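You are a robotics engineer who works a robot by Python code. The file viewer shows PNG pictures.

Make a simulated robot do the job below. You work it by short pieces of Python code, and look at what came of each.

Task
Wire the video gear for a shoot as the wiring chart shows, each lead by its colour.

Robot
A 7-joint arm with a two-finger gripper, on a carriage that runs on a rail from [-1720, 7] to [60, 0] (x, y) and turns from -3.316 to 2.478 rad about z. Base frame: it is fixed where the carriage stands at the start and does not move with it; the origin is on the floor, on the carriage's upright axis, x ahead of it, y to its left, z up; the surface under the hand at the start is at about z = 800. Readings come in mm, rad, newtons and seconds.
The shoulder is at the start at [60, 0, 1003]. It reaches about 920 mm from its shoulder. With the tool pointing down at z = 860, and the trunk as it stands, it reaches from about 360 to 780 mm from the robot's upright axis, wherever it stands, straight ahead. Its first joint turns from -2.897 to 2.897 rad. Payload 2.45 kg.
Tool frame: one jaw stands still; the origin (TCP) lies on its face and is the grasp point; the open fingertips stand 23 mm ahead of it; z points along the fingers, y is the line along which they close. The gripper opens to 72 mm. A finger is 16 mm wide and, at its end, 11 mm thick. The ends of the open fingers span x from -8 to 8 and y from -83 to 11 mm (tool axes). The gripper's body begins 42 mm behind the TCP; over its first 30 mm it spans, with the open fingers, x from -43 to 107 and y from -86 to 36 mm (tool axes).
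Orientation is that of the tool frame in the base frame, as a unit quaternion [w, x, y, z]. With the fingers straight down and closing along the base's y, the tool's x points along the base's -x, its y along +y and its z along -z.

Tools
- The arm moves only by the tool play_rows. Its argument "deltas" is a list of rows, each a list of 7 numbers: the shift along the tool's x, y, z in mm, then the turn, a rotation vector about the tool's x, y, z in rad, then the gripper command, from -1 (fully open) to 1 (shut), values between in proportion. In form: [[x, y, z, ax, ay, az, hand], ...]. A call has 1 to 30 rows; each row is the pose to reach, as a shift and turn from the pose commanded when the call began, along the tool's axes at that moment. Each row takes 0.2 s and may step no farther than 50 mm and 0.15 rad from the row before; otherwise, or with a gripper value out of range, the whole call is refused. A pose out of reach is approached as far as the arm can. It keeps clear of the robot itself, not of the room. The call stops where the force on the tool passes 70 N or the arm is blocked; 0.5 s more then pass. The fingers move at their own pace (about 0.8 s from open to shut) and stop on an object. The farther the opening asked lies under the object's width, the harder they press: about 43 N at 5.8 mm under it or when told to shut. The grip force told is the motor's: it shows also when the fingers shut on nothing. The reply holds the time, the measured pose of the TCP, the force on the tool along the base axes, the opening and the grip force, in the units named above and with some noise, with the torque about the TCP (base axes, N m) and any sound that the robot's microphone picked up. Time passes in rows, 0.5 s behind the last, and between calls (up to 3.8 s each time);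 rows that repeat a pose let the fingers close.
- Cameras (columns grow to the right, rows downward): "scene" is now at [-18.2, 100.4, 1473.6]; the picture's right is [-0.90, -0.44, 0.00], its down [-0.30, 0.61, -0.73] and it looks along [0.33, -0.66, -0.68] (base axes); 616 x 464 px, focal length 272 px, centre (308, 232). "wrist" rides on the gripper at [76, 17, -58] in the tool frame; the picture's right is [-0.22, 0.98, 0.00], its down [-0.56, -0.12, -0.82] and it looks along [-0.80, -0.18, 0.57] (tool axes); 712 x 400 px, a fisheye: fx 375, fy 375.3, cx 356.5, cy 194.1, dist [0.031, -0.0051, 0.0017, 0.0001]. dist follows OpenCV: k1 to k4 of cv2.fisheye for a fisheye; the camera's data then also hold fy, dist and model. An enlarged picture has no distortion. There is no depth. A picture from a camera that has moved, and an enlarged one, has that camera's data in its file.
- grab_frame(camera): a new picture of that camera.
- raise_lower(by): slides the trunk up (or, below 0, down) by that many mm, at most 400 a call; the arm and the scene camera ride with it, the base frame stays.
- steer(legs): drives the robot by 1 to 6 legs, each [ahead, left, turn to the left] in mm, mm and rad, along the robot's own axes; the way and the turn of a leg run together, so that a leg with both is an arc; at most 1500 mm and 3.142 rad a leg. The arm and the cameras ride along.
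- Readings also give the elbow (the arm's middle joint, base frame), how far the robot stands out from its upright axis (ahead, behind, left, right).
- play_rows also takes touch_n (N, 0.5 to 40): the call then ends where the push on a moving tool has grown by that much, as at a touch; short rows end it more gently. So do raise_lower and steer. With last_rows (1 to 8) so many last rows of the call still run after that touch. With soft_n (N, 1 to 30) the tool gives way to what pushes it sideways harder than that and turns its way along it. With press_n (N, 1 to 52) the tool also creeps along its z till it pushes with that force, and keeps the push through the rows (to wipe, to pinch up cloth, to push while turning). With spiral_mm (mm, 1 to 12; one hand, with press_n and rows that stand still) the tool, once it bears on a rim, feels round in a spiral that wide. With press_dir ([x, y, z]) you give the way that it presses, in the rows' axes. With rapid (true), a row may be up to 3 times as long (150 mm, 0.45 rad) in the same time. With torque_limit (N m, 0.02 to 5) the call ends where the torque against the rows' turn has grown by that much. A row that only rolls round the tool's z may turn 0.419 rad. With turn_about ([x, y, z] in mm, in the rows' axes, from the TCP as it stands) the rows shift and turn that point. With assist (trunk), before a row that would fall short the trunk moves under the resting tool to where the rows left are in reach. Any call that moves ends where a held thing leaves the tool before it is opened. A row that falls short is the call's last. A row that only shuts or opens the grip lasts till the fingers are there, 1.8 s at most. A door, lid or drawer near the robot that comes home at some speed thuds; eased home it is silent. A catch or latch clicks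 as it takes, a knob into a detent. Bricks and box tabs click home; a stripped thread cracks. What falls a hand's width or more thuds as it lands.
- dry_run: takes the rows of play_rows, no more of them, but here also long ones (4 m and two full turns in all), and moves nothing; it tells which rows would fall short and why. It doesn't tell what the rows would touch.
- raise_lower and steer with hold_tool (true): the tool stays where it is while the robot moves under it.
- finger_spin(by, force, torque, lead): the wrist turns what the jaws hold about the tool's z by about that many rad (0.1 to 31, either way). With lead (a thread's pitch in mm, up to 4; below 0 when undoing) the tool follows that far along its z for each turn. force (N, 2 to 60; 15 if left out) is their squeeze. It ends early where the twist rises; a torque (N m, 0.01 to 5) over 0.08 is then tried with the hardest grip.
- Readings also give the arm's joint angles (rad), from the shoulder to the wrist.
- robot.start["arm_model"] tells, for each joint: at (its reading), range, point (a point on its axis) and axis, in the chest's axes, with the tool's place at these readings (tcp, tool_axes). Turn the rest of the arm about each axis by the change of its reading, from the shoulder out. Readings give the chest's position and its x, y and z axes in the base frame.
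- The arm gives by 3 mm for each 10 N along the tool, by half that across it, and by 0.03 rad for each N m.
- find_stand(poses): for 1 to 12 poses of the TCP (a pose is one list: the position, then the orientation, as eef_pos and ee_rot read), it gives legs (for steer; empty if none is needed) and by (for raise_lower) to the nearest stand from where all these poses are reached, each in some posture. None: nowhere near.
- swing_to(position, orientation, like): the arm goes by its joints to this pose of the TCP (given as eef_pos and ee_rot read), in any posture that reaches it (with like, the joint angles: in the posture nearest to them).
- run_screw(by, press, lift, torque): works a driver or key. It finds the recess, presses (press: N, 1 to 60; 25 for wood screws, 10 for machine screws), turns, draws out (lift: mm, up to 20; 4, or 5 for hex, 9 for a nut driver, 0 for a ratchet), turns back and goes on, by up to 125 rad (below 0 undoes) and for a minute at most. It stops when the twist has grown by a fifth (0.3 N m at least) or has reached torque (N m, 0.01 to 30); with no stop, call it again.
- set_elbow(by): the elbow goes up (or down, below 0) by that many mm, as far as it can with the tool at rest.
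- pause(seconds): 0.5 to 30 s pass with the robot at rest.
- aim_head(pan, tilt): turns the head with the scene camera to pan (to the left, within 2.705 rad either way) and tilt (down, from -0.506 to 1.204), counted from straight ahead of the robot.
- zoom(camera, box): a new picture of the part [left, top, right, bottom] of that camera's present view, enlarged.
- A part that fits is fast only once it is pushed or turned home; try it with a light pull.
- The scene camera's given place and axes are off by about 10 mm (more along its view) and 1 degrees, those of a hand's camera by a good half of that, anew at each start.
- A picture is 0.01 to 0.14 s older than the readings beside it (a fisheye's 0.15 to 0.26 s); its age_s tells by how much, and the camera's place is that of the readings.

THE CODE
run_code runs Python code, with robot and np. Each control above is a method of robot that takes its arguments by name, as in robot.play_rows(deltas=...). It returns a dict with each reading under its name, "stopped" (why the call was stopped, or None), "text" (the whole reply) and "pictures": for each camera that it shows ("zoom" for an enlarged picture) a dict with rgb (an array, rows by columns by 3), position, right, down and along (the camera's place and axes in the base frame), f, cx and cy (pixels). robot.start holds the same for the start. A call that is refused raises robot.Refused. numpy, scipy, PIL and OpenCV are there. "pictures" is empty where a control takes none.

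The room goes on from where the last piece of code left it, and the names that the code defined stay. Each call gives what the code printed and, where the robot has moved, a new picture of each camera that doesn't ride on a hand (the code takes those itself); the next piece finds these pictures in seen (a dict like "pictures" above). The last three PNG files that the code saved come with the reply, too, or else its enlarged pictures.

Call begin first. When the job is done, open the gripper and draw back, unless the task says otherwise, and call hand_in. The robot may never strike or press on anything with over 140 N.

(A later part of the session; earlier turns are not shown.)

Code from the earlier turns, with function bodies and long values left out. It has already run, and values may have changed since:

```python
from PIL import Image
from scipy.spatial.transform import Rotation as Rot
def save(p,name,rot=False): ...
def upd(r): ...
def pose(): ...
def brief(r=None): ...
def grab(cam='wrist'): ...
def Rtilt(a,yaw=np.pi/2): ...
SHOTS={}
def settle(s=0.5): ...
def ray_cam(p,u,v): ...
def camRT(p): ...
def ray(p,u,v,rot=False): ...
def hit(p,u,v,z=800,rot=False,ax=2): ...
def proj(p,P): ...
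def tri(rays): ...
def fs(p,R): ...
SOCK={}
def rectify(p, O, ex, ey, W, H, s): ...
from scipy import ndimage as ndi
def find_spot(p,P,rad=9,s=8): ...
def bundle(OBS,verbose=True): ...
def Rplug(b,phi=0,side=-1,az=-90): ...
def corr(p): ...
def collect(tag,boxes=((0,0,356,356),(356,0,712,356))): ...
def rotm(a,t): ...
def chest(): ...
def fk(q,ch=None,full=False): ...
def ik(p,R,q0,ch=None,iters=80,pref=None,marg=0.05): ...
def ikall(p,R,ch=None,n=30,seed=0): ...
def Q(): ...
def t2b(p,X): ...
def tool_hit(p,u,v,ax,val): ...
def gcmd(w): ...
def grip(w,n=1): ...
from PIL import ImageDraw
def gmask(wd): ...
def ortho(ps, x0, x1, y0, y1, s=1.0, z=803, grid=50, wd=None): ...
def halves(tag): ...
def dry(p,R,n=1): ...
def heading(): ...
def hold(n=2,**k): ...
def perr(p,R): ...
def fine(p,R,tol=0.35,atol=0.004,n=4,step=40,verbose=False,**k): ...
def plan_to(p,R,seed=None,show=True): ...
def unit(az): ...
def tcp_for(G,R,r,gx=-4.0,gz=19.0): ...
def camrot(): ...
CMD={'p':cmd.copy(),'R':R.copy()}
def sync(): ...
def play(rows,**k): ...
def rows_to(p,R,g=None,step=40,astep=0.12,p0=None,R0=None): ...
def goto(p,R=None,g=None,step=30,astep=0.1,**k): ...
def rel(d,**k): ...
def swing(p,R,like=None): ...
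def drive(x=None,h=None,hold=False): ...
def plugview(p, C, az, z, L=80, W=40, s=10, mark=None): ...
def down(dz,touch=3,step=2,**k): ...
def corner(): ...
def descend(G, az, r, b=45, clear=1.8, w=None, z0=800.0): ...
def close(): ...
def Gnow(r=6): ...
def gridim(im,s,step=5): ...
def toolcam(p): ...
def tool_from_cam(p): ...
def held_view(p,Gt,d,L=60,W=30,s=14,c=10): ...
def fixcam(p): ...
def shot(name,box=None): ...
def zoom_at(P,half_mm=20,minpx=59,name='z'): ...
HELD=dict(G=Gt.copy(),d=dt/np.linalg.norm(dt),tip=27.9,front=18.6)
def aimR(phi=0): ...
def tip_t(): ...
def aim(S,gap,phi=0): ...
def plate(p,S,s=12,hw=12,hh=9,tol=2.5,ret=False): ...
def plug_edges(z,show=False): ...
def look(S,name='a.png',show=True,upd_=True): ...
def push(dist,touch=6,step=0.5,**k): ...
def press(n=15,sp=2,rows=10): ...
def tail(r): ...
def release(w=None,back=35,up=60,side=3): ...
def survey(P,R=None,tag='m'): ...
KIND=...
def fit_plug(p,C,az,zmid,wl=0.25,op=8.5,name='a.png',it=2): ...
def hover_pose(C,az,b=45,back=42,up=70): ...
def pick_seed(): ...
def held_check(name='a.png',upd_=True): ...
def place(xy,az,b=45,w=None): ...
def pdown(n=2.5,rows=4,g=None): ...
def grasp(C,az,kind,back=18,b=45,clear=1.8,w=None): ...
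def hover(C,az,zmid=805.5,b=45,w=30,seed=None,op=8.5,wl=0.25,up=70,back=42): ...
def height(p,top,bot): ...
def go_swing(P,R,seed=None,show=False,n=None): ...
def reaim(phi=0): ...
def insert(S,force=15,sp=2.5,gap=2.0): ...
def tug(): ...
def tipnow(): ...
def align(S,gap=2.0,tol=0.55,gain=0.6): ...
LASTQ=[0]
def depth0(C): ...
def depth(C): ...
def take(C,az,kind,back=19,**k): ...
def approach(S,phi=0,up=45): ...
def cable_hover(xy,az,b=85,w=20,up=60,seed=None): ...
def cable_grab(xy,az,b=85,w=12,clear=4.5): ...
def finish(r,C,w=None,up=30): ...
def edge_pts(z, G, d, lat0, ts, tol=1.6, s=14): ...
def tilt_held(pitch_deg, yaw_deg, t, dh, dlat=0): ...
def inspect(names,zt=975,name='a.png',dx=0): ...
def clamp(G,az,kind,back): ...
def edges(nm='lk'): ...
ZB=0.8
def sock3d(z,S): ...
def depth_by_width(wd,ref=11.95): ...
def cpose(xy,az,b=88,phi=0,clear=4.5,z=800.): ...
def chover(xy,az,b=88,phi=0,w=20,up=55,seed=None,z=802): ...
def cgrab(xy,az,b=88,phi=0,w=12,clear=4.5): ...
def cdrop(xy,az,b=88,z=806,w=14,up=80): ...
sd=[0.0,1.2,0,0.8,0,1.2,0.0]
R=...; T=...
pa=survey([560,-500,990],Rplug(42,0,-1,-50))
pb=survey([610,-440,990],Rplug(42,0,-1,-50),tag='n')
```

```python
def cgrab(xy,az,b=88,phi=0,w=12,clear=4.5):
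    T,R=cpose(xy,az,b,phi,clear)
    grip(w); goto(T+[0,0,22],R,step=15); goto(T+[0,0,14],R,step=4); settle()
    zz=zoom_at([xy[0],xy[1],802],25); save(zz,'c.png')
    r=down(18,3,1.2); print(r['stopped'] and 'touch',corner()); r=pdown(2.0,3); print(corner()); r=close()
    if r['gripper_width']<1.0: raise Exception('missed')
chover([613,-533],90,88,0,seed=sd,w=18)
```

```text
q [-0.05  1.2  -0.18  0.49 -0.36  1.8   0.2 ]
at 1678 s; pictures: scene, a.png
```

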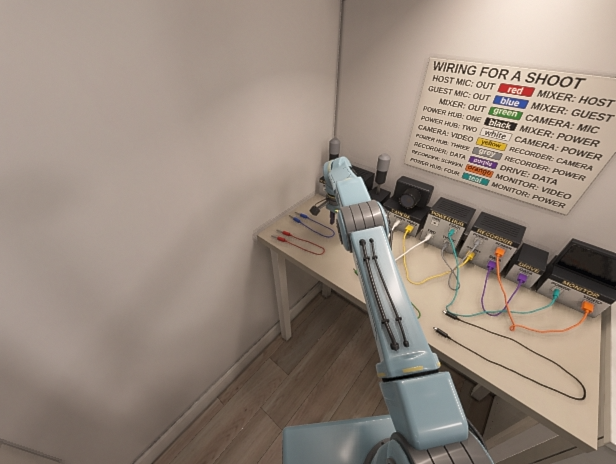

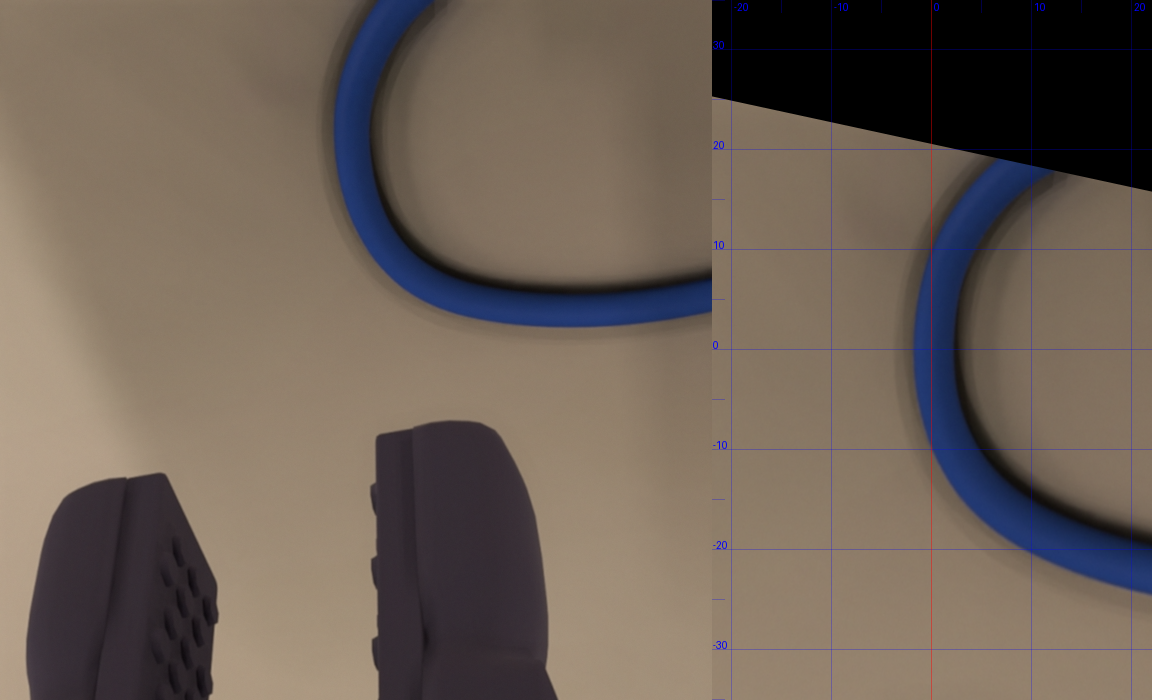

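```python
cgrab([613.5,-533],90,89,0,w=15,clear=6.5)
for (x,y,az) in [(608,-533,90),(540,-525,80),(505,-490,55),(497,-445,42)]:
    T,R=cpose([x,y],az,88,0,2,z=808); r=goto(T,R,step=8,astep=0.05); print(r['gripper_width'])
cdrop([497,-443],42,z=804)
go_swing(np.array([560,-500,990.]),Rplug(42,0,-1,-50),[0.1,0.5,0,1.9,-2,0.3,-1.1],show=False)
pa=survey([560,-500,990],Rplug(42,0,-1,-50)); pb=survey([610,-440,990],Rplug(42,0,-1,-50),tag='n')
save(ortho(pa+pb,380,840,-740,-330,2.2),'a.png')
```

```text
touch [ 619.33 -540.68  800.46]
[ 619.08 -540.88  800.36]
t 1686.0 pos [619.1, -533.3, 823.5] q [-0.006, 0.706, 0.708, 0.005] F [0.4, -0.5, 3.1] M [-0.01, -0.02, 0.02] w 2.3 42.6 stop None
2.3
2.3
2.3
2.3
q [ 0.04  0.6   0.08  1.77 -2.13  0.16 -1.04]
at 1707 s; pictures: scene, c.png, a.png
```

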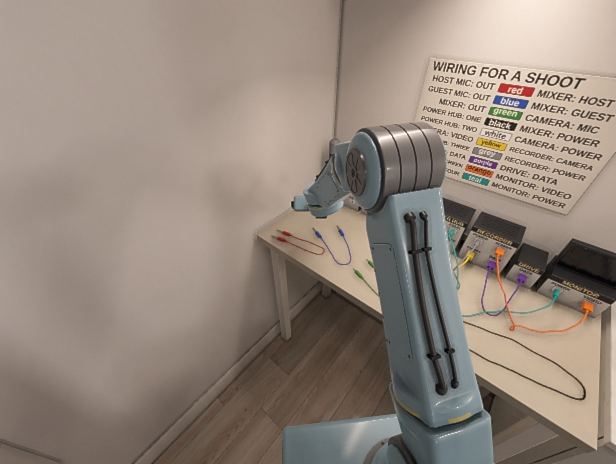

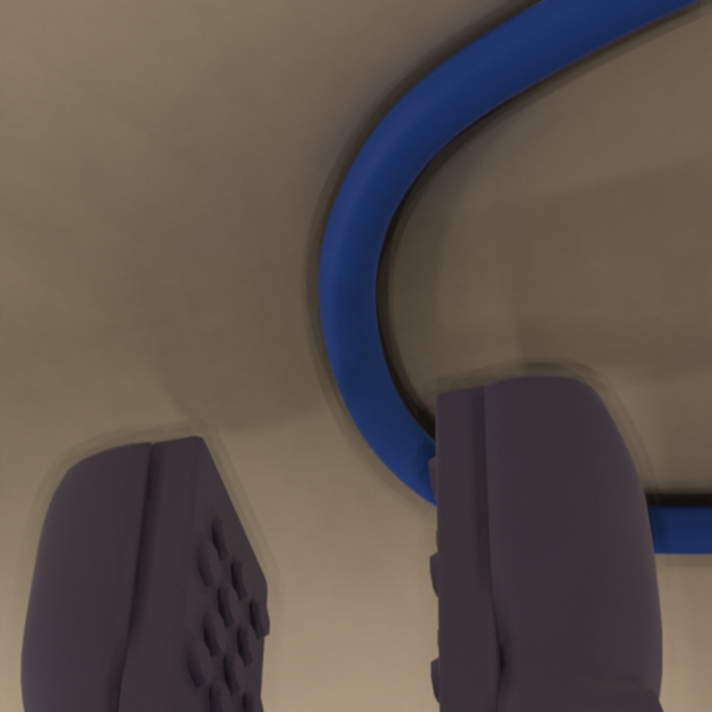

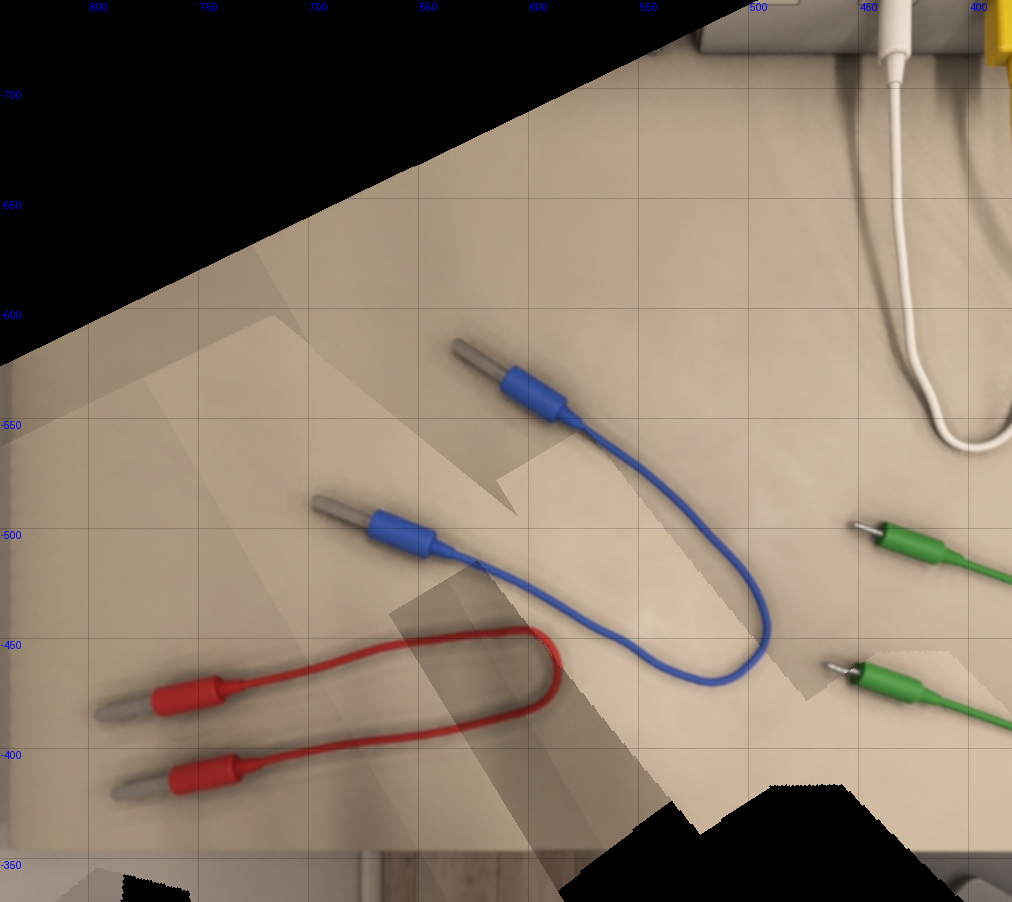

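```python
C,az=hover([597,-562],-34,w=26,zmid=806.5,op=10,seed=[0.1,0.9,0,1.3,-2.0,-0.3,-1.2],back=30,up=80)
z=SHOTS['z']; z=zoom_at([C[0]+8,C[1]-5,806],50); save(np.hstack([z['rgb'][:700],plugview(z,C+unit(az)*8,az,806.7,L=87.5,W=44,s=8)]),'a.png')
```

```text
q [ 0.23  0.74  0.19  1.62 -1.95 -0.12 -1.42]
plug centre [ 598.07 -560.14  806.5 ] az -33.2 width 14.0 length 26.8
at 1711 s; pictures: scene, a.png
```

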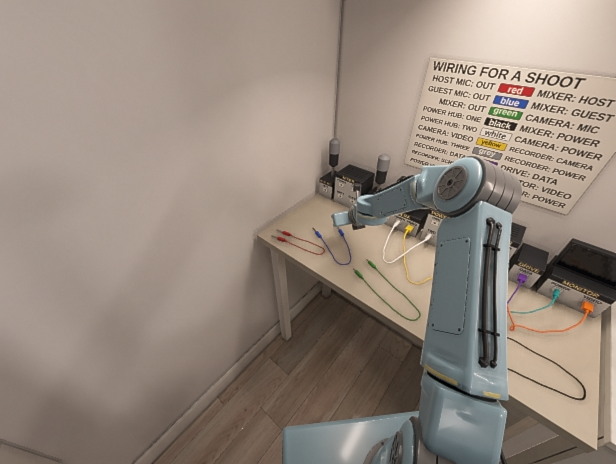

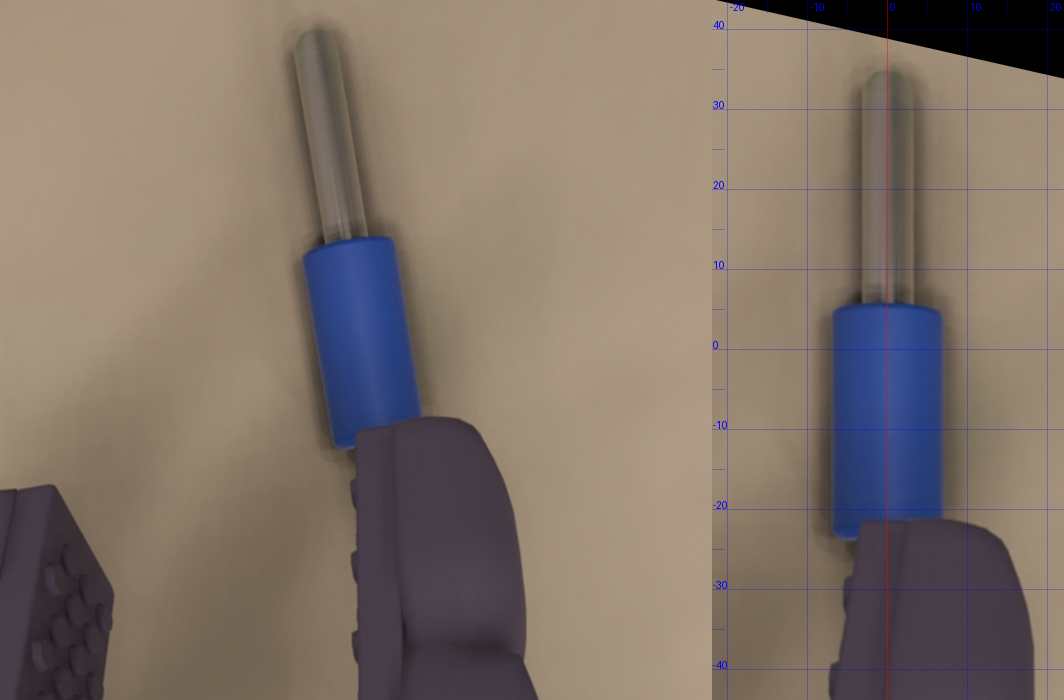

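```python
def sock3d(z,S):
    S=np.array(S,float); c=z['position']; u=c-S; u[1]=0; u/=np.linalg.norm(u); ww,wh=u[2]**2,u[0]**2
    size=lambda o:(ww*o[1]/23.79+wh*o[2]/17.86)
    best=None
    for dy in (-3,-2,-1,0,1,2,3):
        o=plate(z,S+[0,dy,0],tol=3.5)
        sc=o[3]-abs(o[1]/o[2]-1.333)-0.5*abs(size(o)-1)
        if best is None or sc>best[0]: best=(sc,o)
    o=best[1]
    for i in range(2):
        C=c+(o[0]-c)/size(o); o=plate(z,C,tol=1.5)
    C=c+(o[0]-c)/size(o); LASTQ[0]=o[3] if abs(o[1]/o[2]-1.333)<0.04 else 0
    return C+ZB*u,o[1:]
KIND['jack'].update(r=6.8,h=6.8,L=28.2,tip=30)
C=C-unit(az)*1.2
z=take(C,az,'jack',back=29,b=43); edges('h'); print(HELD)
```

```text
err at 15 up [-0.47 -0.2  -0.24]
stopped in row 14: the force on the tool changed by as much as was asked; the commanded pose now lies on the row's line, as far along as the tool got corner [ 579.38 -558.24  800.07] aim [ 580.18 -558.72  800.  ] F [0.4, -0.1, 0.5]
pressed [ 579.38 -558.24  800.07] [-0.2, 0.2, 2.9] [0.3, 0.03, 2.34]
t 1719.7 pos [569.8, -552.0, 821.6] q [0.113, 0.878, -0.261, 0.384] F [0.5, 0.2, 2.6] M [-0.02, -0.04, -0.01] w 12.4 42.8 stop None
corner [ 579.42 -558.21  800.11]
held [-1.81 -6.7  18.08] [0.68 0.   0.73]
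plug lat -0.05 width 13.89 front 0.26 w 12.4 F [-0.4, 0.3, -0.3]
h L [-6.96 -6.94 -6.94 -6.92 -6.9 ] slope -0.009 R [6.94 6.95 6.97] slope -0.009
{'G': array([-1.91, -6.75, 17.98]), 'd': array([0.68, 0.  , 0.73]), 'front': 29, 'tip': 59, 'r': 6.8, 'kind': 'jack'}
at 1723 s; pictures: scene, h.png
```

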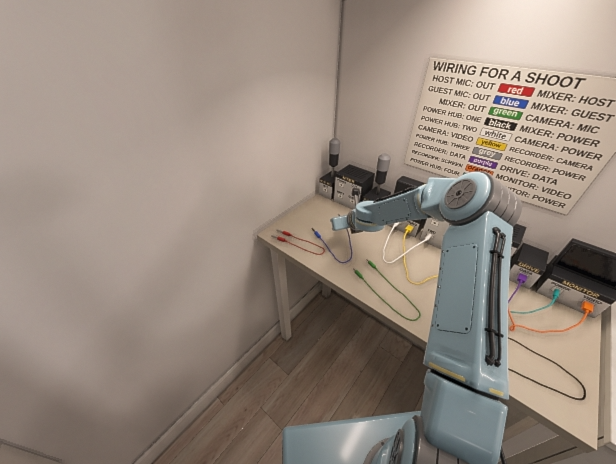

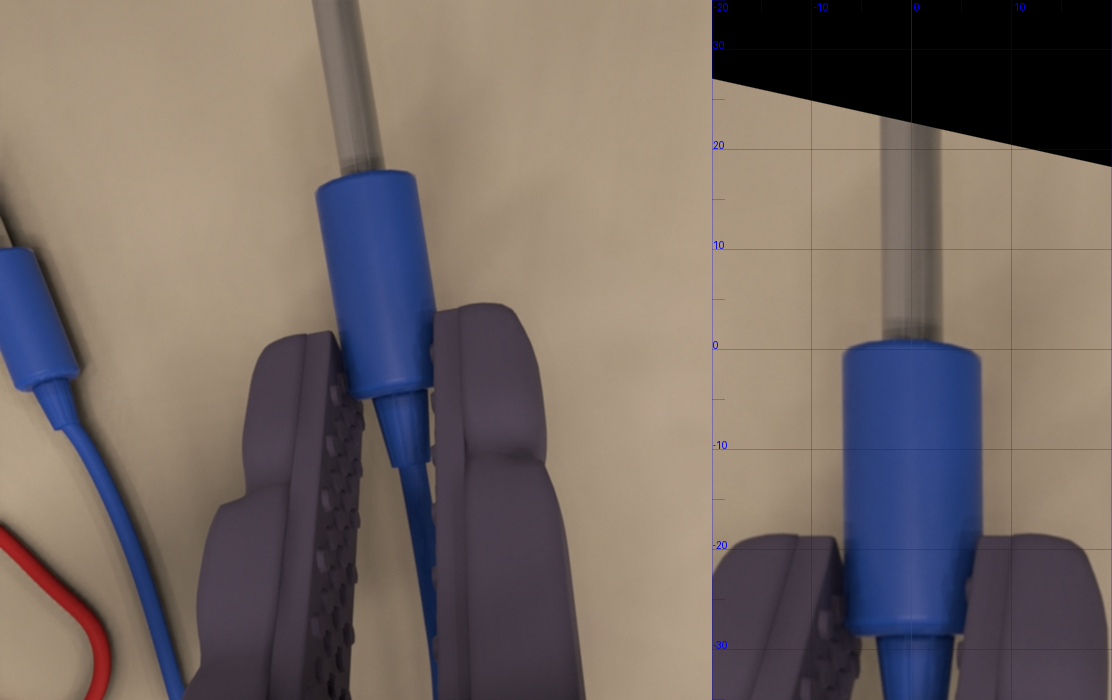

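```python
def widths(p,O,a,rgt,ts,r,tol=1.2,s=14,half=1.0):
    out=[]
    for t in ts:
        im=rectify(p,O+t*a,rgt,-a,2*r+8,2*half,s).astype(float); prof=im.mean(0); cx=(len(prof)-1)/2
        g=np.linalg.norm(ndi.gaussian_filter1d(prof,1.3,axis=0,order=1),axis=1); e=[]
        for sg in(-1,1):
            i0=int(cx+(sg*r-tol)*s); i=i0+np.argmax(g[i0:int(cx+(sg*r+tol)*s)]); j=np.arange(i-4,i+5); ww=np.maximum(g[j]-0.5*g[i],0); e.append(((j*ww).sum()/ww.sum()-cx)/s)
        out.append((t,e[1]-e[0],(e[0]+e[1])/2))
    return np.array(out)
a=unit(az); O=np.array([C[0],C[1],806.7])+a*14.1
print('table body',widths(SHOTS['z'],O,a,np.array([a[1],-a[0],0]),[-22,-17,-12,-7,-3],6.9).T)
def held_w(nm='h'):
    p=toolcam(SHOTS[nm]); O=HELD['G']+HELD['front']*HELD['d']
    print('body',widths(p,O,HELD['d'],np.array([0,1.,0]),[-15,-12,-9,-6,-3],6.95).T)
    print('tip',widths(p,O,HELD['d'],np.array([0,1.,0]),[4,8,12,16,19],3.15,tol=0.7).T)
held_w()
```

```text
table body [[-22.   -17.   -12.    -7.    -3.  ]
 [ 13.95  14.    13.92  13.85  13.85]
 [ -0.05  -0.04  -0.04  -0.01  -0.01]]
body [[-15.   -12.    -9.    -6.    -3.  ]
 [ 13.89  13.9   13.9   13.9   13.89]
 [  0.12   0.09   0.06   0.03   0.  ]]
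tip [[ 4.    8.   12.   16.   19.  ]
 [ 6.1   6.1   6.09  6.08  6.08]
 [ 0.03  0.   -0.04 -0.09 -0.13]]
at 1723 s; pictures: none, as the robot has not moved
```

```python
HELD['r']=6.95; tilt_held(0,-0.6,26,0)
def upv(phi): return np.array([-np.sin(np.radians(phi)),0,np.cos(np.radians(phi))])
def slook(S,name='a.png'):
    settle(); z=zoom_at(S,20,name='sk'); C,o=sock3d(z,S)
    I=Image.fromarray(z['rgb']); d=ImageDraw.Draw(I); u,v=proj(z,C)[0]; d.line([(u-8,v),(u+8,v)],fill=(255,0,0)); d.line([(u,v-8),(u,v+8)],fill=(255,0,0))
    if name: save(np.array(I),name)
    print('socket-S',C-S,np.array(o),'Q',LASTQ[0]); return C
S=SOCK['guest']; phi=25
P,R=aim(S,40,phi); goto(CMD['p']+[0,0,20]); r=goto(P+upv(phi)*55,R,step=15,astep=0.08,touch_n=4); print(Q())
P,R=aim(S,6,phi); r=goto(P+upv(phi)*55,R,step=8,touch_n=4); print(Q())
C1=slook(S); save(shot('w'),'b.png')
```

```text
[ 0.56  1.07  0.86  1.55 -2.36  0.96 -1.02]
[ 0.56  1.11  0.84  1.44 -2.3   0.9  -1.09]
socket-S [-3.89  3.16  9.29] [24.51 16.6   0.02] Q 0
at 1730 s; pictures: scene, a.png, b.png
```

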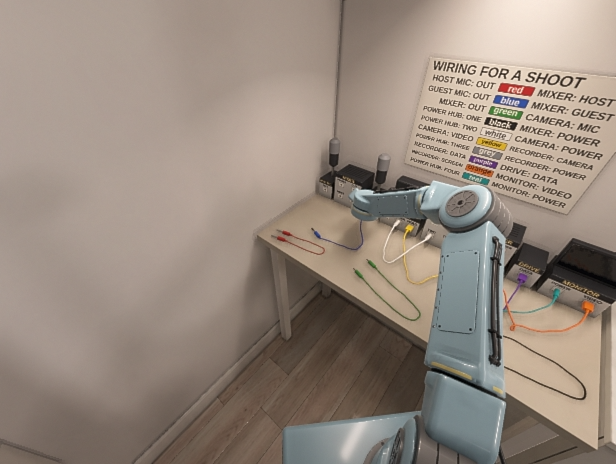

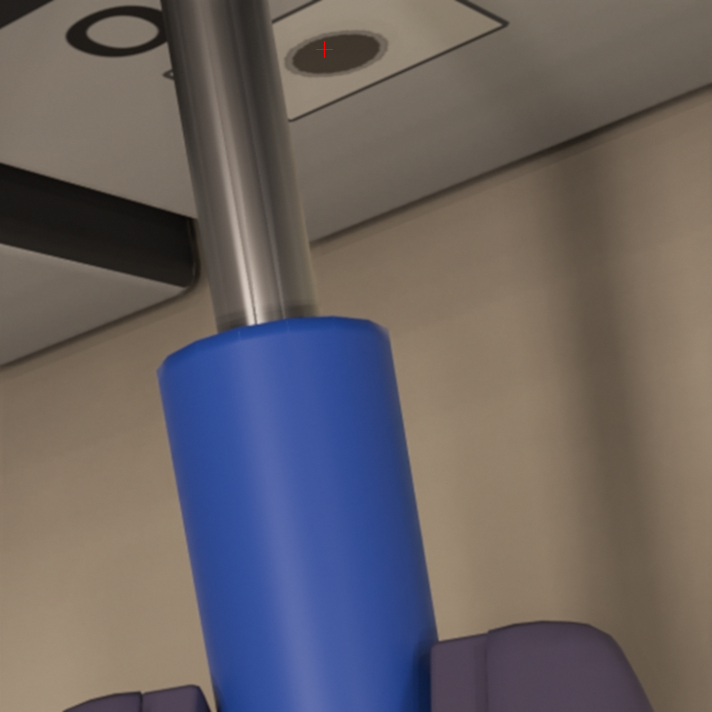

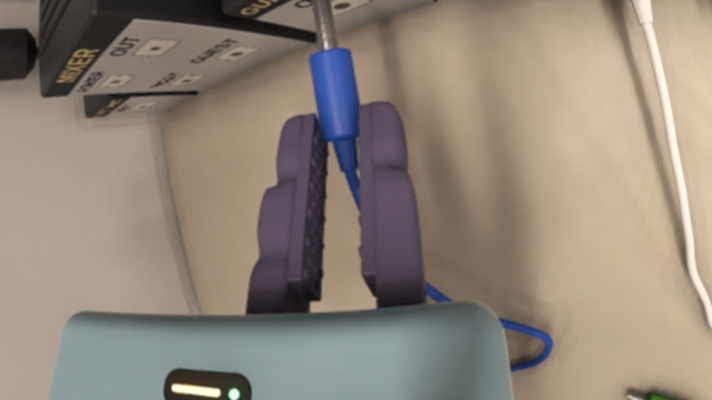

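```python
def lookpose(S,phi,tilt=14,up=22,side=22,gap=8):
    R=aimR(phi); Rl=R@Rot.from_rotvec([0,np.radians(tilt),0]).as_matrix()
    return np.array(S)+[0,gap,0]+upv(phi)*up+R[:,1]*side-Rl@tip_t(),Rl
P,Rl=lookpose(S,phi); print(Rl@HELD['d'],P)
goto(CMD['p']+[0,10,0]); goto(P+[0,8,0],Rl,step=8,astep=0.05,touch_n=4); goto(P,Rl,step=4,touch_n=4)
C1=slook(S)
```

```text
[-0.1  -0.97  0.22] [ 538.5  -635.82  844.49]
socket-S [ 258.24 -218.06 -203.8 ] [24.44 15.71  0.  ] Q 0
at 1734 s; pictures: scene, a.png
```

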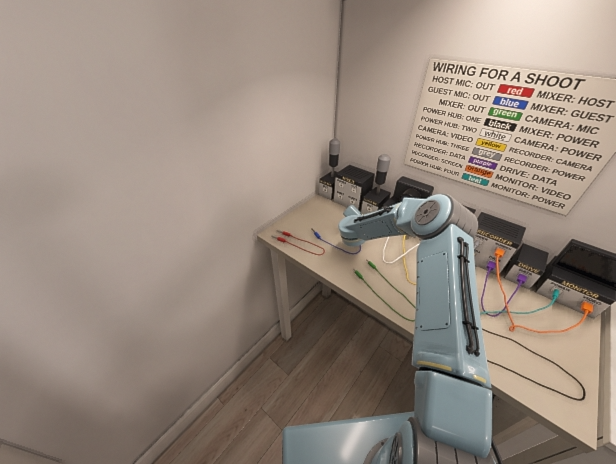

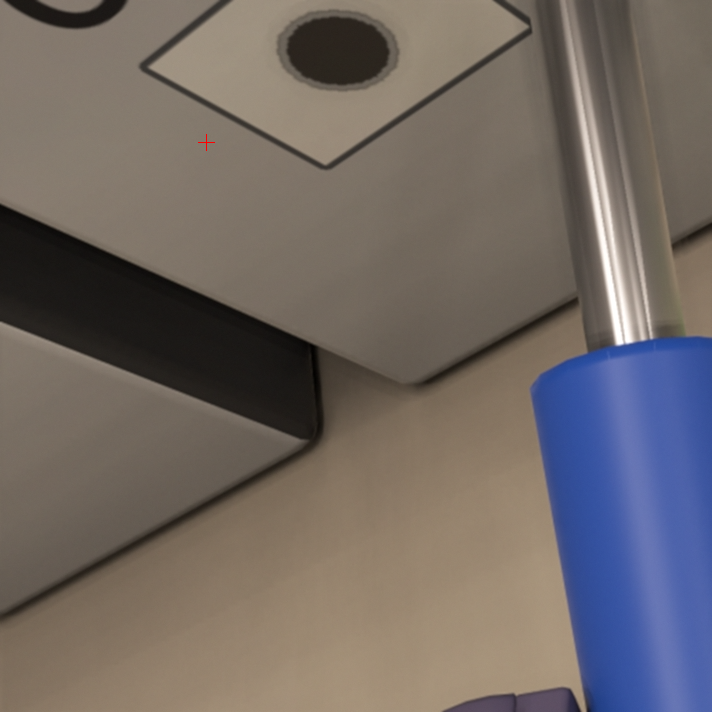

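```python
def lookpose(S,phi,tilt=14,up=52,side=22,gap=8):
    R=aimR(phi); Rl=R@Rot.from_rotvec([0,np.radians(tilt),0]).as_matrix()
    return np.array(S)+[0,gap,0]+upv(phi)*up+R[:,1]*side-Rl@tip_t(),Rl
P,Rl=lookpose(S,phi); goto(P,Rl,step=6,touch_n=4)
C1=slook(S); C2=slook(S,None)
z=zoom_at(pose()[0]+pose()[1]@(HELD['G']+25*HELD['d']),26,name='h'); print(plug_edges(z)); held_w()
```

```text
socket-S [ 2.25 -3.27 -1.31] [23.79 17.87  0.23] Q 0.22699804129829299
socket-S [ 2.22 -3.14 -1.15] [23.81 17.84  0.27] Q 0.2711713706531944
(np.float64(-0.06877503978492021), np.float64(13.940903954743751), np.float64(0.4305250894113592))
body [[-15.   -12.    -9.    -6.    -3.  ]
 [ 13.96  13.95  13.95  13.97  13.94]
 [ -0.03  -0.03  -0.04  -0.07  -0.07]]
tip [[ 4.    8.   12.   16.   19.  ]
 [ 5.98  6.09  6.17  6.13  6.12]
 [-0.07 -0.02  0.   -0.03 -0.04]]
at 1737 s; pictures: scene, a.png
```

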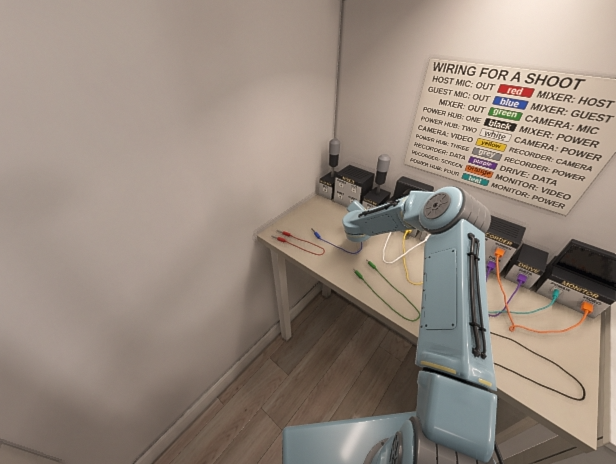

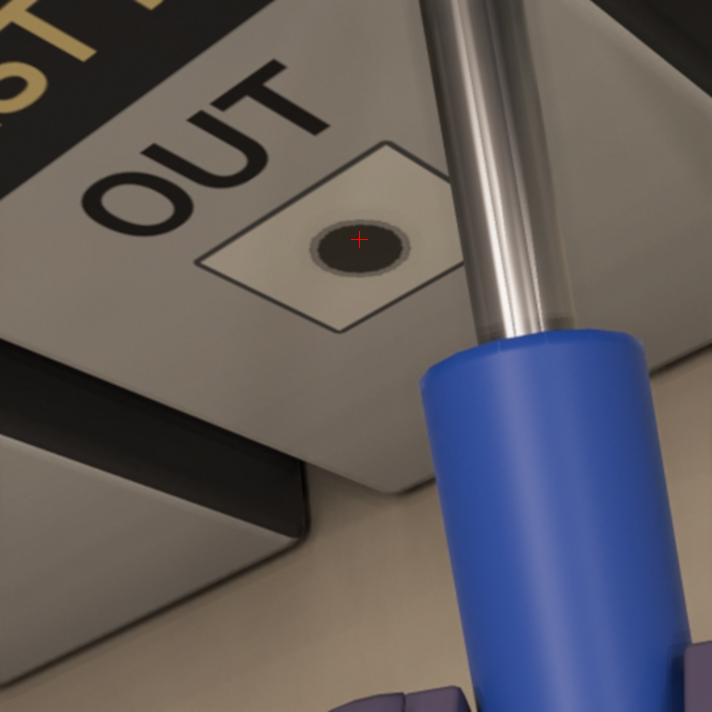

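```python
Cs=[(C1+C2)/2]; rays=[(SHOTS['sk']['position'],Cs[0])]
for k in [dict(tilt=7,up=62,side=28,gap=5),dict(tilt=0,up=80,side=32,gap=4),dict(tilt=10,up=45,side=40,gap=5)]:
    P,Rl=lookpose(S,phi,**k); goto(P,Rl,step=6,astep=0.05,touch_n=4); Cs.append(slook(S)); print(SHOTS['sk']['position'])
print(np.array(Cs)-S)
```

```text
socket-S [ 2.26 -2.83 -2.06] [23.85 17.8   0.39] Q 0.3922081395427627
[ 454.13 -635.5   972.42]
socket-S [ 1.57 -2.92 -1.67] [23.81 17.84  0.32] Q 0.31894323111370226
[ 439.01 -650.99  995.36]
socket-S [ 2.3  -2.88 -1.16] [23.83 17.83  0.42] Q 0.4162654300705587
[ 452.49 -630.26  949.6 ]
[[ 2.24 -3.21 -1.23]
 [ 2.26 -2.83 -2.06]
 [ 1.57 -2.92 -1.67]
 [ 2.3  -2.88 -1.16]]
at 1744 s; pictures: scene, a.png
```

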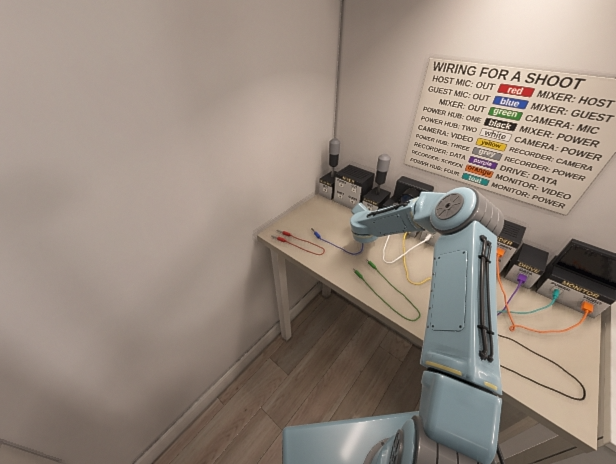

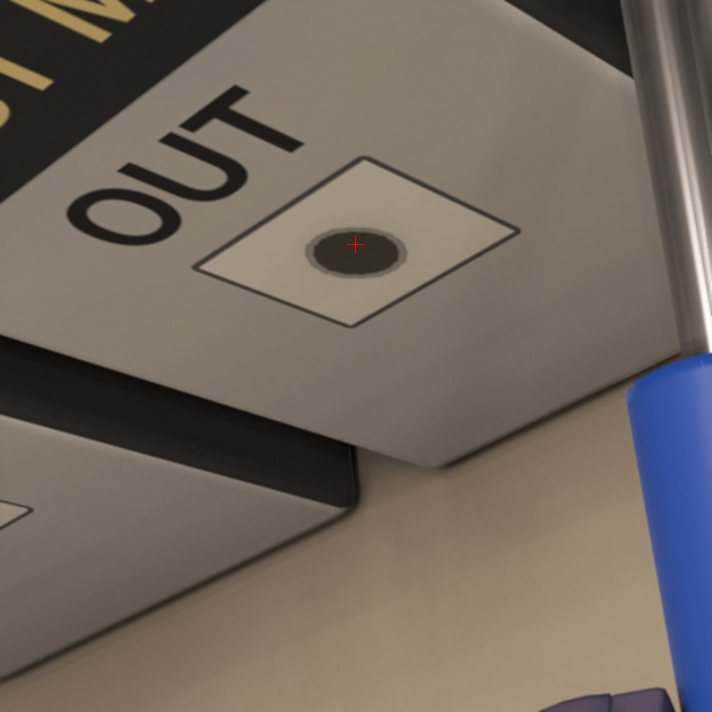

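```python
Cg=np.mean(Cs,0)
def servo(C,gap,tol=0.45,n=6,gain=0.6):
    for i in range(n):
        settle(); e=tipnow()-C; print('   e',e)
        if abs(e[0])<tol and abs(e[2])<tol and abs(e[1]-gap)<1.5: break
        if i<n-1: rel([-gain*e[0],0.7*(gap-e[1]),-gain*e[2]],step=1.5)
    return e
P,R=aim(Cg,12,phi); goto(P+upv(phi)*30,R,step=8,astep=0.05,touch_n=4); goto(P,R,step=6,touch_n=4)
P,R=aim(Cg,6,phi); goto(P,R,step=3); e=servo(Cg,4.0)
print(Q()); r=push(e[1]+9,3,step=0.6); print(tail(r)); settle(); print('depth',tipnow()-Cg)
z=zoom_at(Cg+[0,20,0],30,name='in'); save(z,'a.png')
```

```text
e [-1.16  6.37  0.52]
   e [-1.23  4.46 -0.51]
   e [-0.19  3.76 -0.57]
   e [0.16 4.19 0.73]
   e [0.11 4.09 0.73]
   e [ 0.4   3.94 -0.11]
[ 0.46  1.2   0.75  1.32 -2.32  0.84 -1.01]
['ft_force: [0.6, 0.2, -0.6]', 'moment: [0.02, -0.03, 0.04]', 'gripper_width: 12.4', 'gripper_force: 42.6', "stopped in row 10: the force on the tool changed by as much as was asked; the commanded pose now lies on the row's line, as far along as the tool got"]
depth [ 0.7   0.74 -0.37]
at 1756 s; pictures: scene, a.png
```

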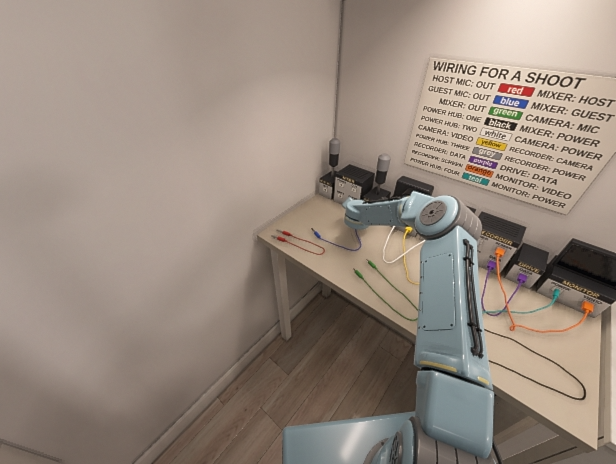

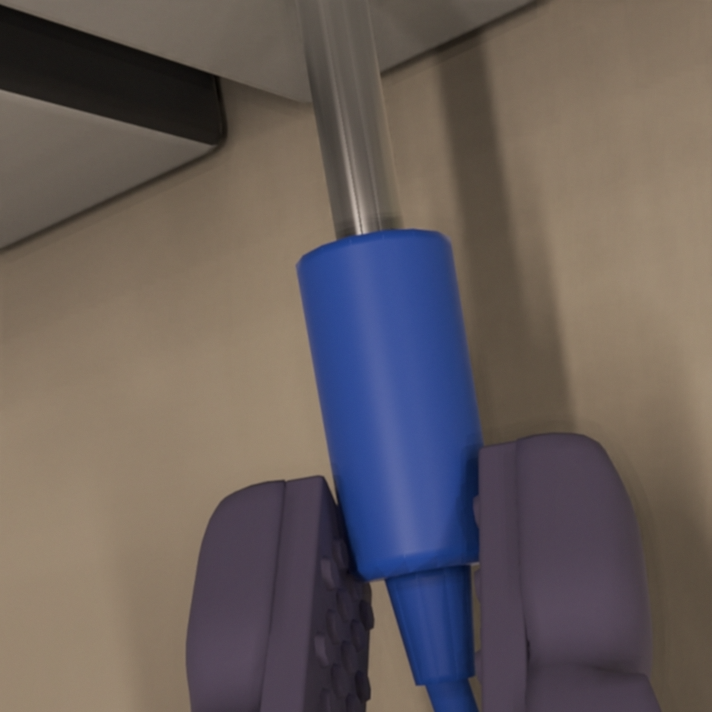

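```python
def creep(C,n,step=0.7,fmax=3.0,show=True):
    for i in range(n):
        rel([0,-step,0]); r=hold(4); f=np.array(r['mean force']); e=tipnow()-C
        if show: print('e',e,'F',f,'snap' if 'snap' in r['text'] else '')
        if f[1]>fmax: break
    return e,f
r=hold(5); print('zero',r['mean force'])
e,f=creep(Cg,6,1.0)
```

```text
zero [-0.08, 0.9, -0.32]
e [ 0.74  0.56 -0.4 ] F [-0.37  3.07 -0.07]
at 1759 s; pictures: scene
```

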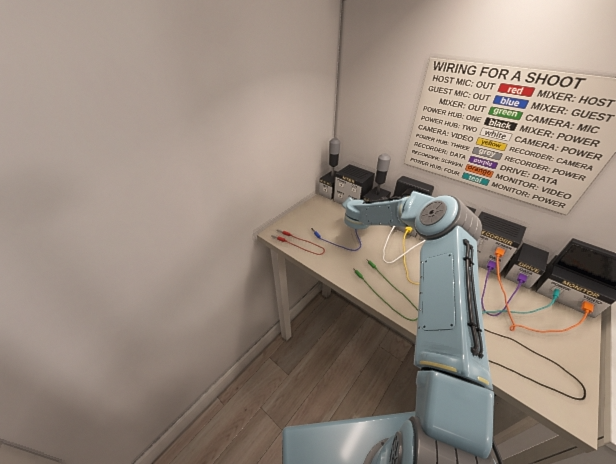

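```python
def probe(C,dx,dz,gap=3.5,dist=8,touch=3):
    e=tipnow()-C; rel([0,max(0,gap-e[1])+0.5,0],step=1.5); e=tipnow()-C
    rel([dx-e[0],0,dz-e[2]],step=2); settle(); e=tipnow()-C
    if abs(e[0]-dx)>0.5 or abs(e[2]-dz)>0.5: rel([0.6*(dx-e[0]),0,0.6*(dz-e[2])]); settle(); e=tipnow()-C
    r=push(e[1]+dist-gap,touch,step=0.6); st=r['stopped']; r=hold(3); e=tipnow()-C
    print('probe',dx,dz,'->',e,'F',r['mean force'],'touch' if st else 'free'); return e,st
probe(Cg,7,0); probe(Cg,-7,0);
```

```text
probe 7 0 -> [ 7.36  0.51 -0.98] F [-0.21, 0.85, -0.03] touch
probe -7 0 -> [-7.17  1.06 -0.23] F [-0.39, 0.8, 0.13] touch
at 1771 s; pictures: scene
```

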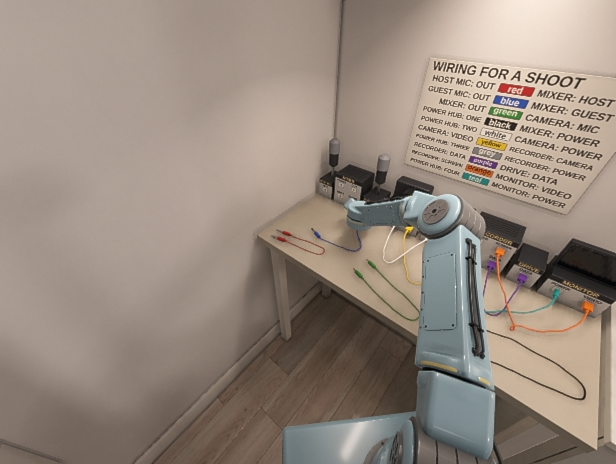

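```python
u=upv(phi); l=np.array([u[2],0,-u[0]])
for du,dl in [(2.5,0),(-2.5,0),(0,-2.5),(0,2.5)]:
    o=u*du+l*dl; e,st=probe(Cg,round(o[0],1),round(o[2],1))
    if e[1]<-2: break
```

```text
probe -1.1 2.3 -> [-2.24 -4.32  2.5 ] F [-1.8, 0.01, 0.3] free
at 1778 s; pictures: scene
```

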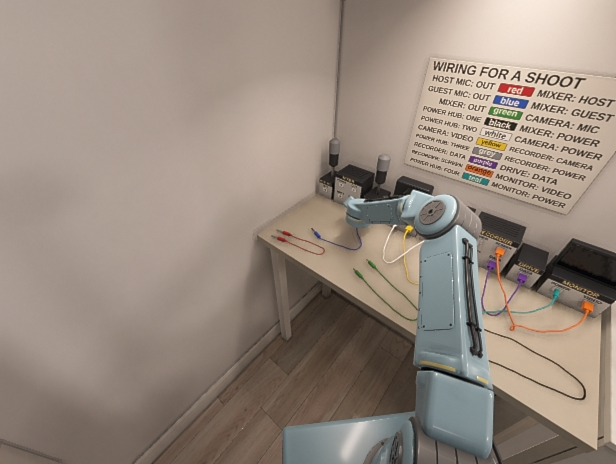

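```python
def relax(n=3,k=0.25,tol=0.5):
    for i in range(n):
        r=hold(4); f=np.array(r['mean force']); print('   F',f)
        if abs(f[0])<tol and abs(f[2])<tol: break
        rel([k*f[0],0,k*f[2]])
relax()
e,f=creep(Cg,4,1.2)
z=zoom_at(Cg+[0,20,0],30,name='in'); save(z,'a.png'); print(plug_edges(z)); held_w('in')
```

```text
F [-1.78 -0.1  -0.44]
   F [-1.81 -0.51 -0.02]
   F [-1.05 -0.31  0.16]
e [-2.14 -4.89  2.64] F [ 0.2   0.05 -0.06] 
e [-1.79 -6.41  2.99] F [ 0.75 -0.33 -0.25] 
e [-1.71 -7.08  2.8 ] F [ 0.48  0.08 -0.22] 
e [-2.12 -9.21  2.65] F [1.13 1.15 0.11] 
(np.float64(-0.05590903433316896), np.float64(13.914778587385175), np.float64(0.3910560307202644))
body [[-15.   -12.    -9.    -6.    -3.  ]
 [ 13.95  13.94  13.93  13.91  13.91]
 [ -0.02  -0.03  -0.04  -0.05  -0.06]]
tip [[ 4.    8.   12.   16.   19.  ]
 [ 6.13  5.96  5.97  6.24  7.25]
 [ 0.04 -0.06  0.17  0.03 -0.11]]
at 1787 s; pictures: scene, a.png
```

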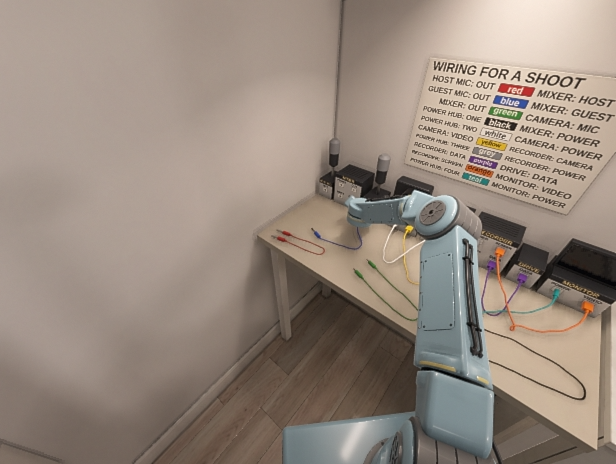

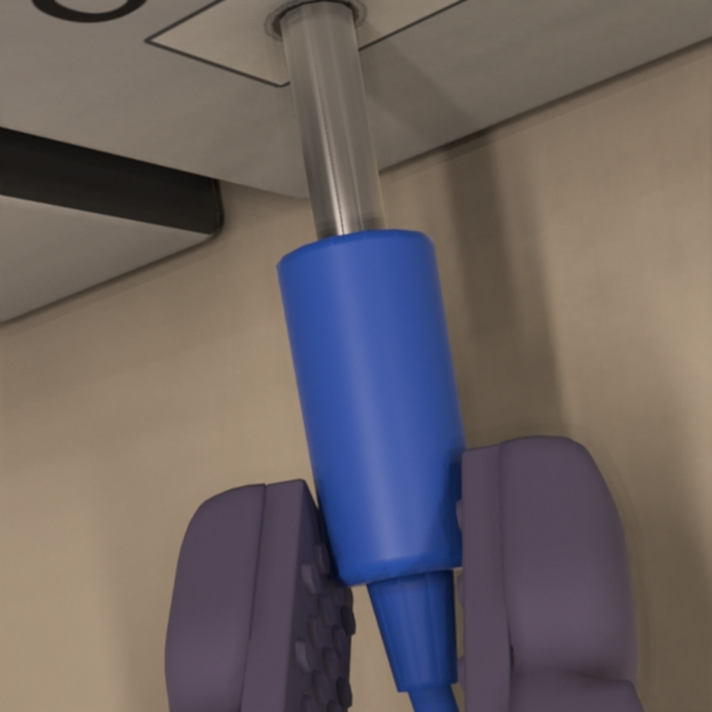

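```python
g=gcmd(19)
play([[0,0,0,0,0,0,g]]); play([[0,1.2,0,0,0,0,g],[0,2.4,0,0,0,0,g]]); settle(1.0)
z=zoom_at(Cg+[0,24,0],34,name='in2'); save(z,'a.png'); brief()
settle(3.0); z=zoom_at(Cg+[0,24,0],34,name='in2'); save(z,'b.png')
```

```text
t 1790.0 pos [557.4, -658.3, 849.1] q [-0.138, -0.569, 0.697, -0.414] F [-0.4, -1.0, 0.0] M [0.02, 0.0, 0.0] w 19.4 0.0 stop None
at 1793 s; pictures: scene, a.png, b.png
```

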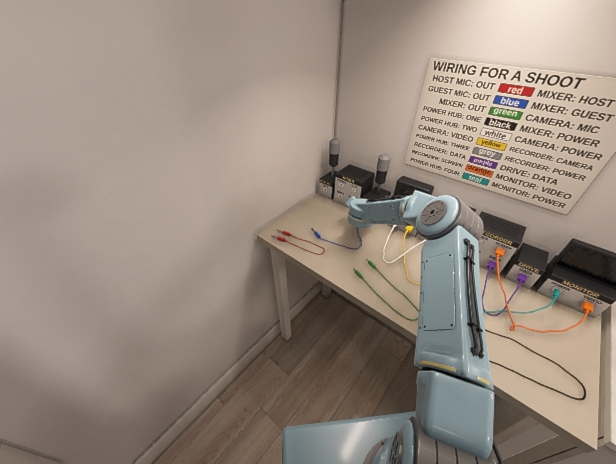

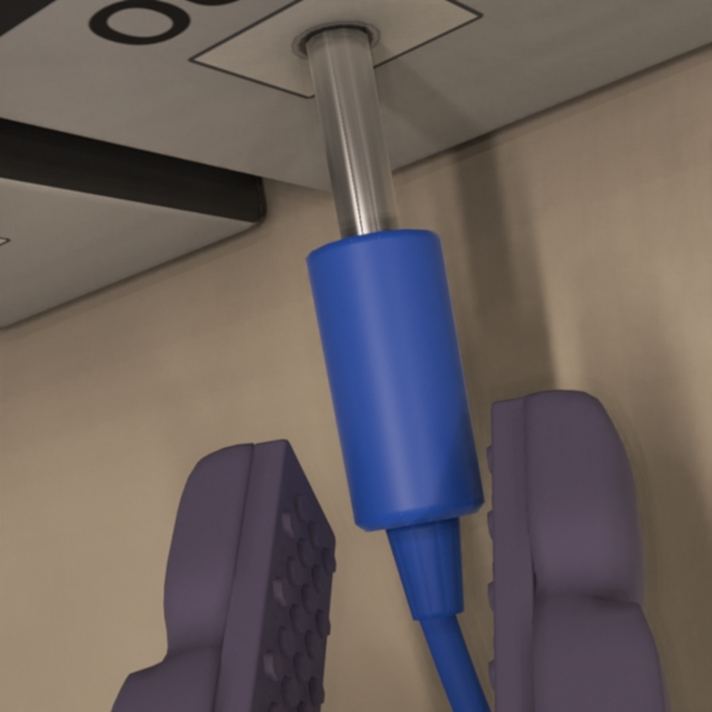

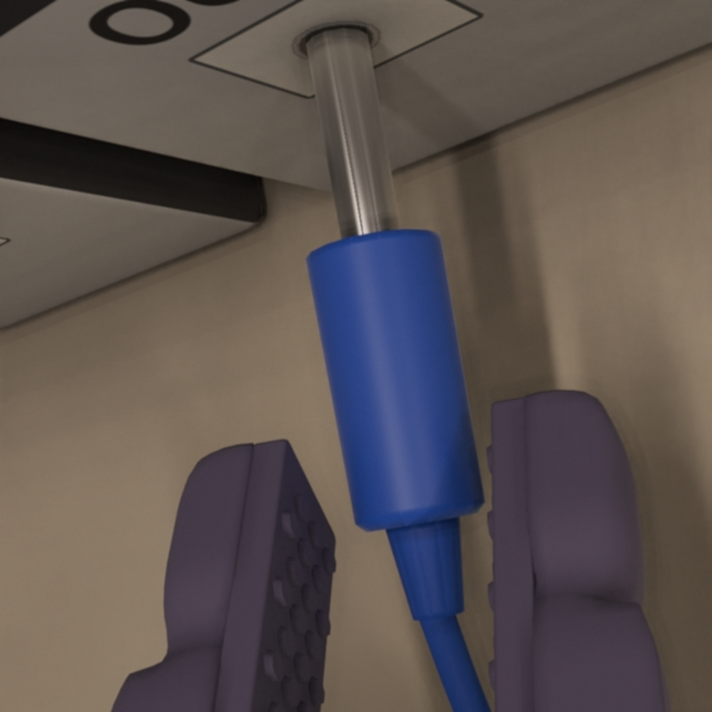

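```python
rel(np.array([0,24,0])-upv(phi)*3,step=4); settle()
def aview(z,P0,phi,L=70,W=40,s=10):
    # plane through the plug axis, seen from the camera side; up in picture = -y
    u=upv(phi); rg=np.array([-u[2],0,u[0]])
    return gridim(rectify(z,P0,rg,[0,1,0],W,L,s),s)
H=Cg+np.array([-2.0,0.75,2.0])   # mouth of the hole
z=zoom_at(H+[0,55,0],36,name='r1'); save(np.hstack([z['rgb'][:700],aview(z,H+[0,55,0],phi)]),'a.png')
tp,tR=z['tp'],z['tR']; print('boot end in tool',tR.T@(H+[0,58.2,0]-tp))
```

```text
boot end in tool [  9.84 -10.59  26.89]
at 1795 s; pictures: scene, a.png
```

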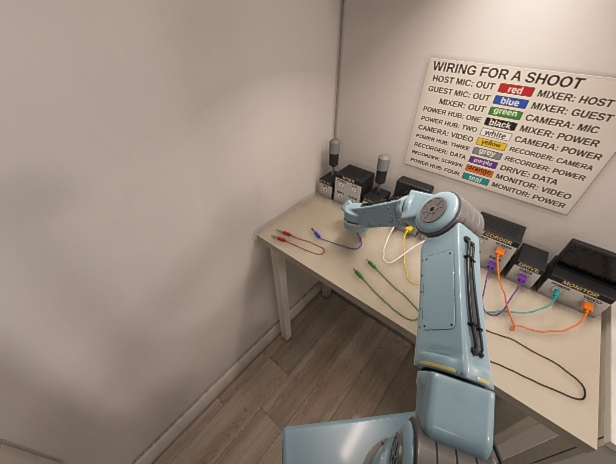

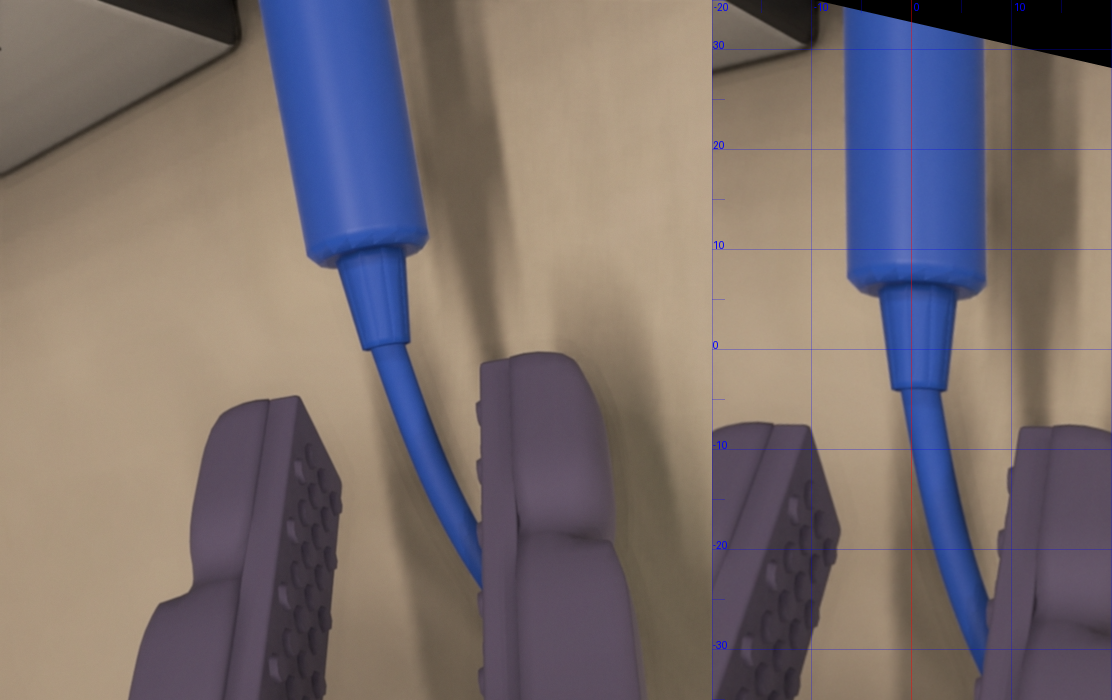

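```python
goto(CMD['p']-CMD['R'][:,1]*8.5+[0,1,0],step=2); settle(); grip(8); r=close(); settle()
z=zoom_at(H+[0,55,0],36,name='r1'); save(np.hstack([z['rgb'][:700],aview(z,H+[0,55,0],phi)]),'b.png')
y0=pose()[0][1]
for i in range(12):
    r1=rel([0,-1.5,0]); r=hold(4); f=np.array(r['mean force']); print('%.1f'%(y0-pose()[0][1]),f,'snap' if 'snap' in r['text']+r1['text'] else '')
    if f[1]>4 or abs(f[0])>4 or abs(f[2])>4: break
z=zoom_at(H+[0,30,0],36,name='r1'); save(np.hstack([z['rgb'][:700],aview(z,H+[0,30,0],phi)]),'a.png')
```

```text
t 1798.7 pos [567.9, -632.2, 850.0] q [-0.138, -0.569, 0.697, -0.414] F [0.7, -0.2, -0.3] M [0.01, 0.01, -0.04] w 1.9 42.6 stop None
1.2 [0.16 1.64 0.  ] 
0.6 [ 0.18  2.53 -0.33] 
3.0 [ 0.05  4.04 -0.26]
at 1804 s; pictures: scene, b.png, a.png
```

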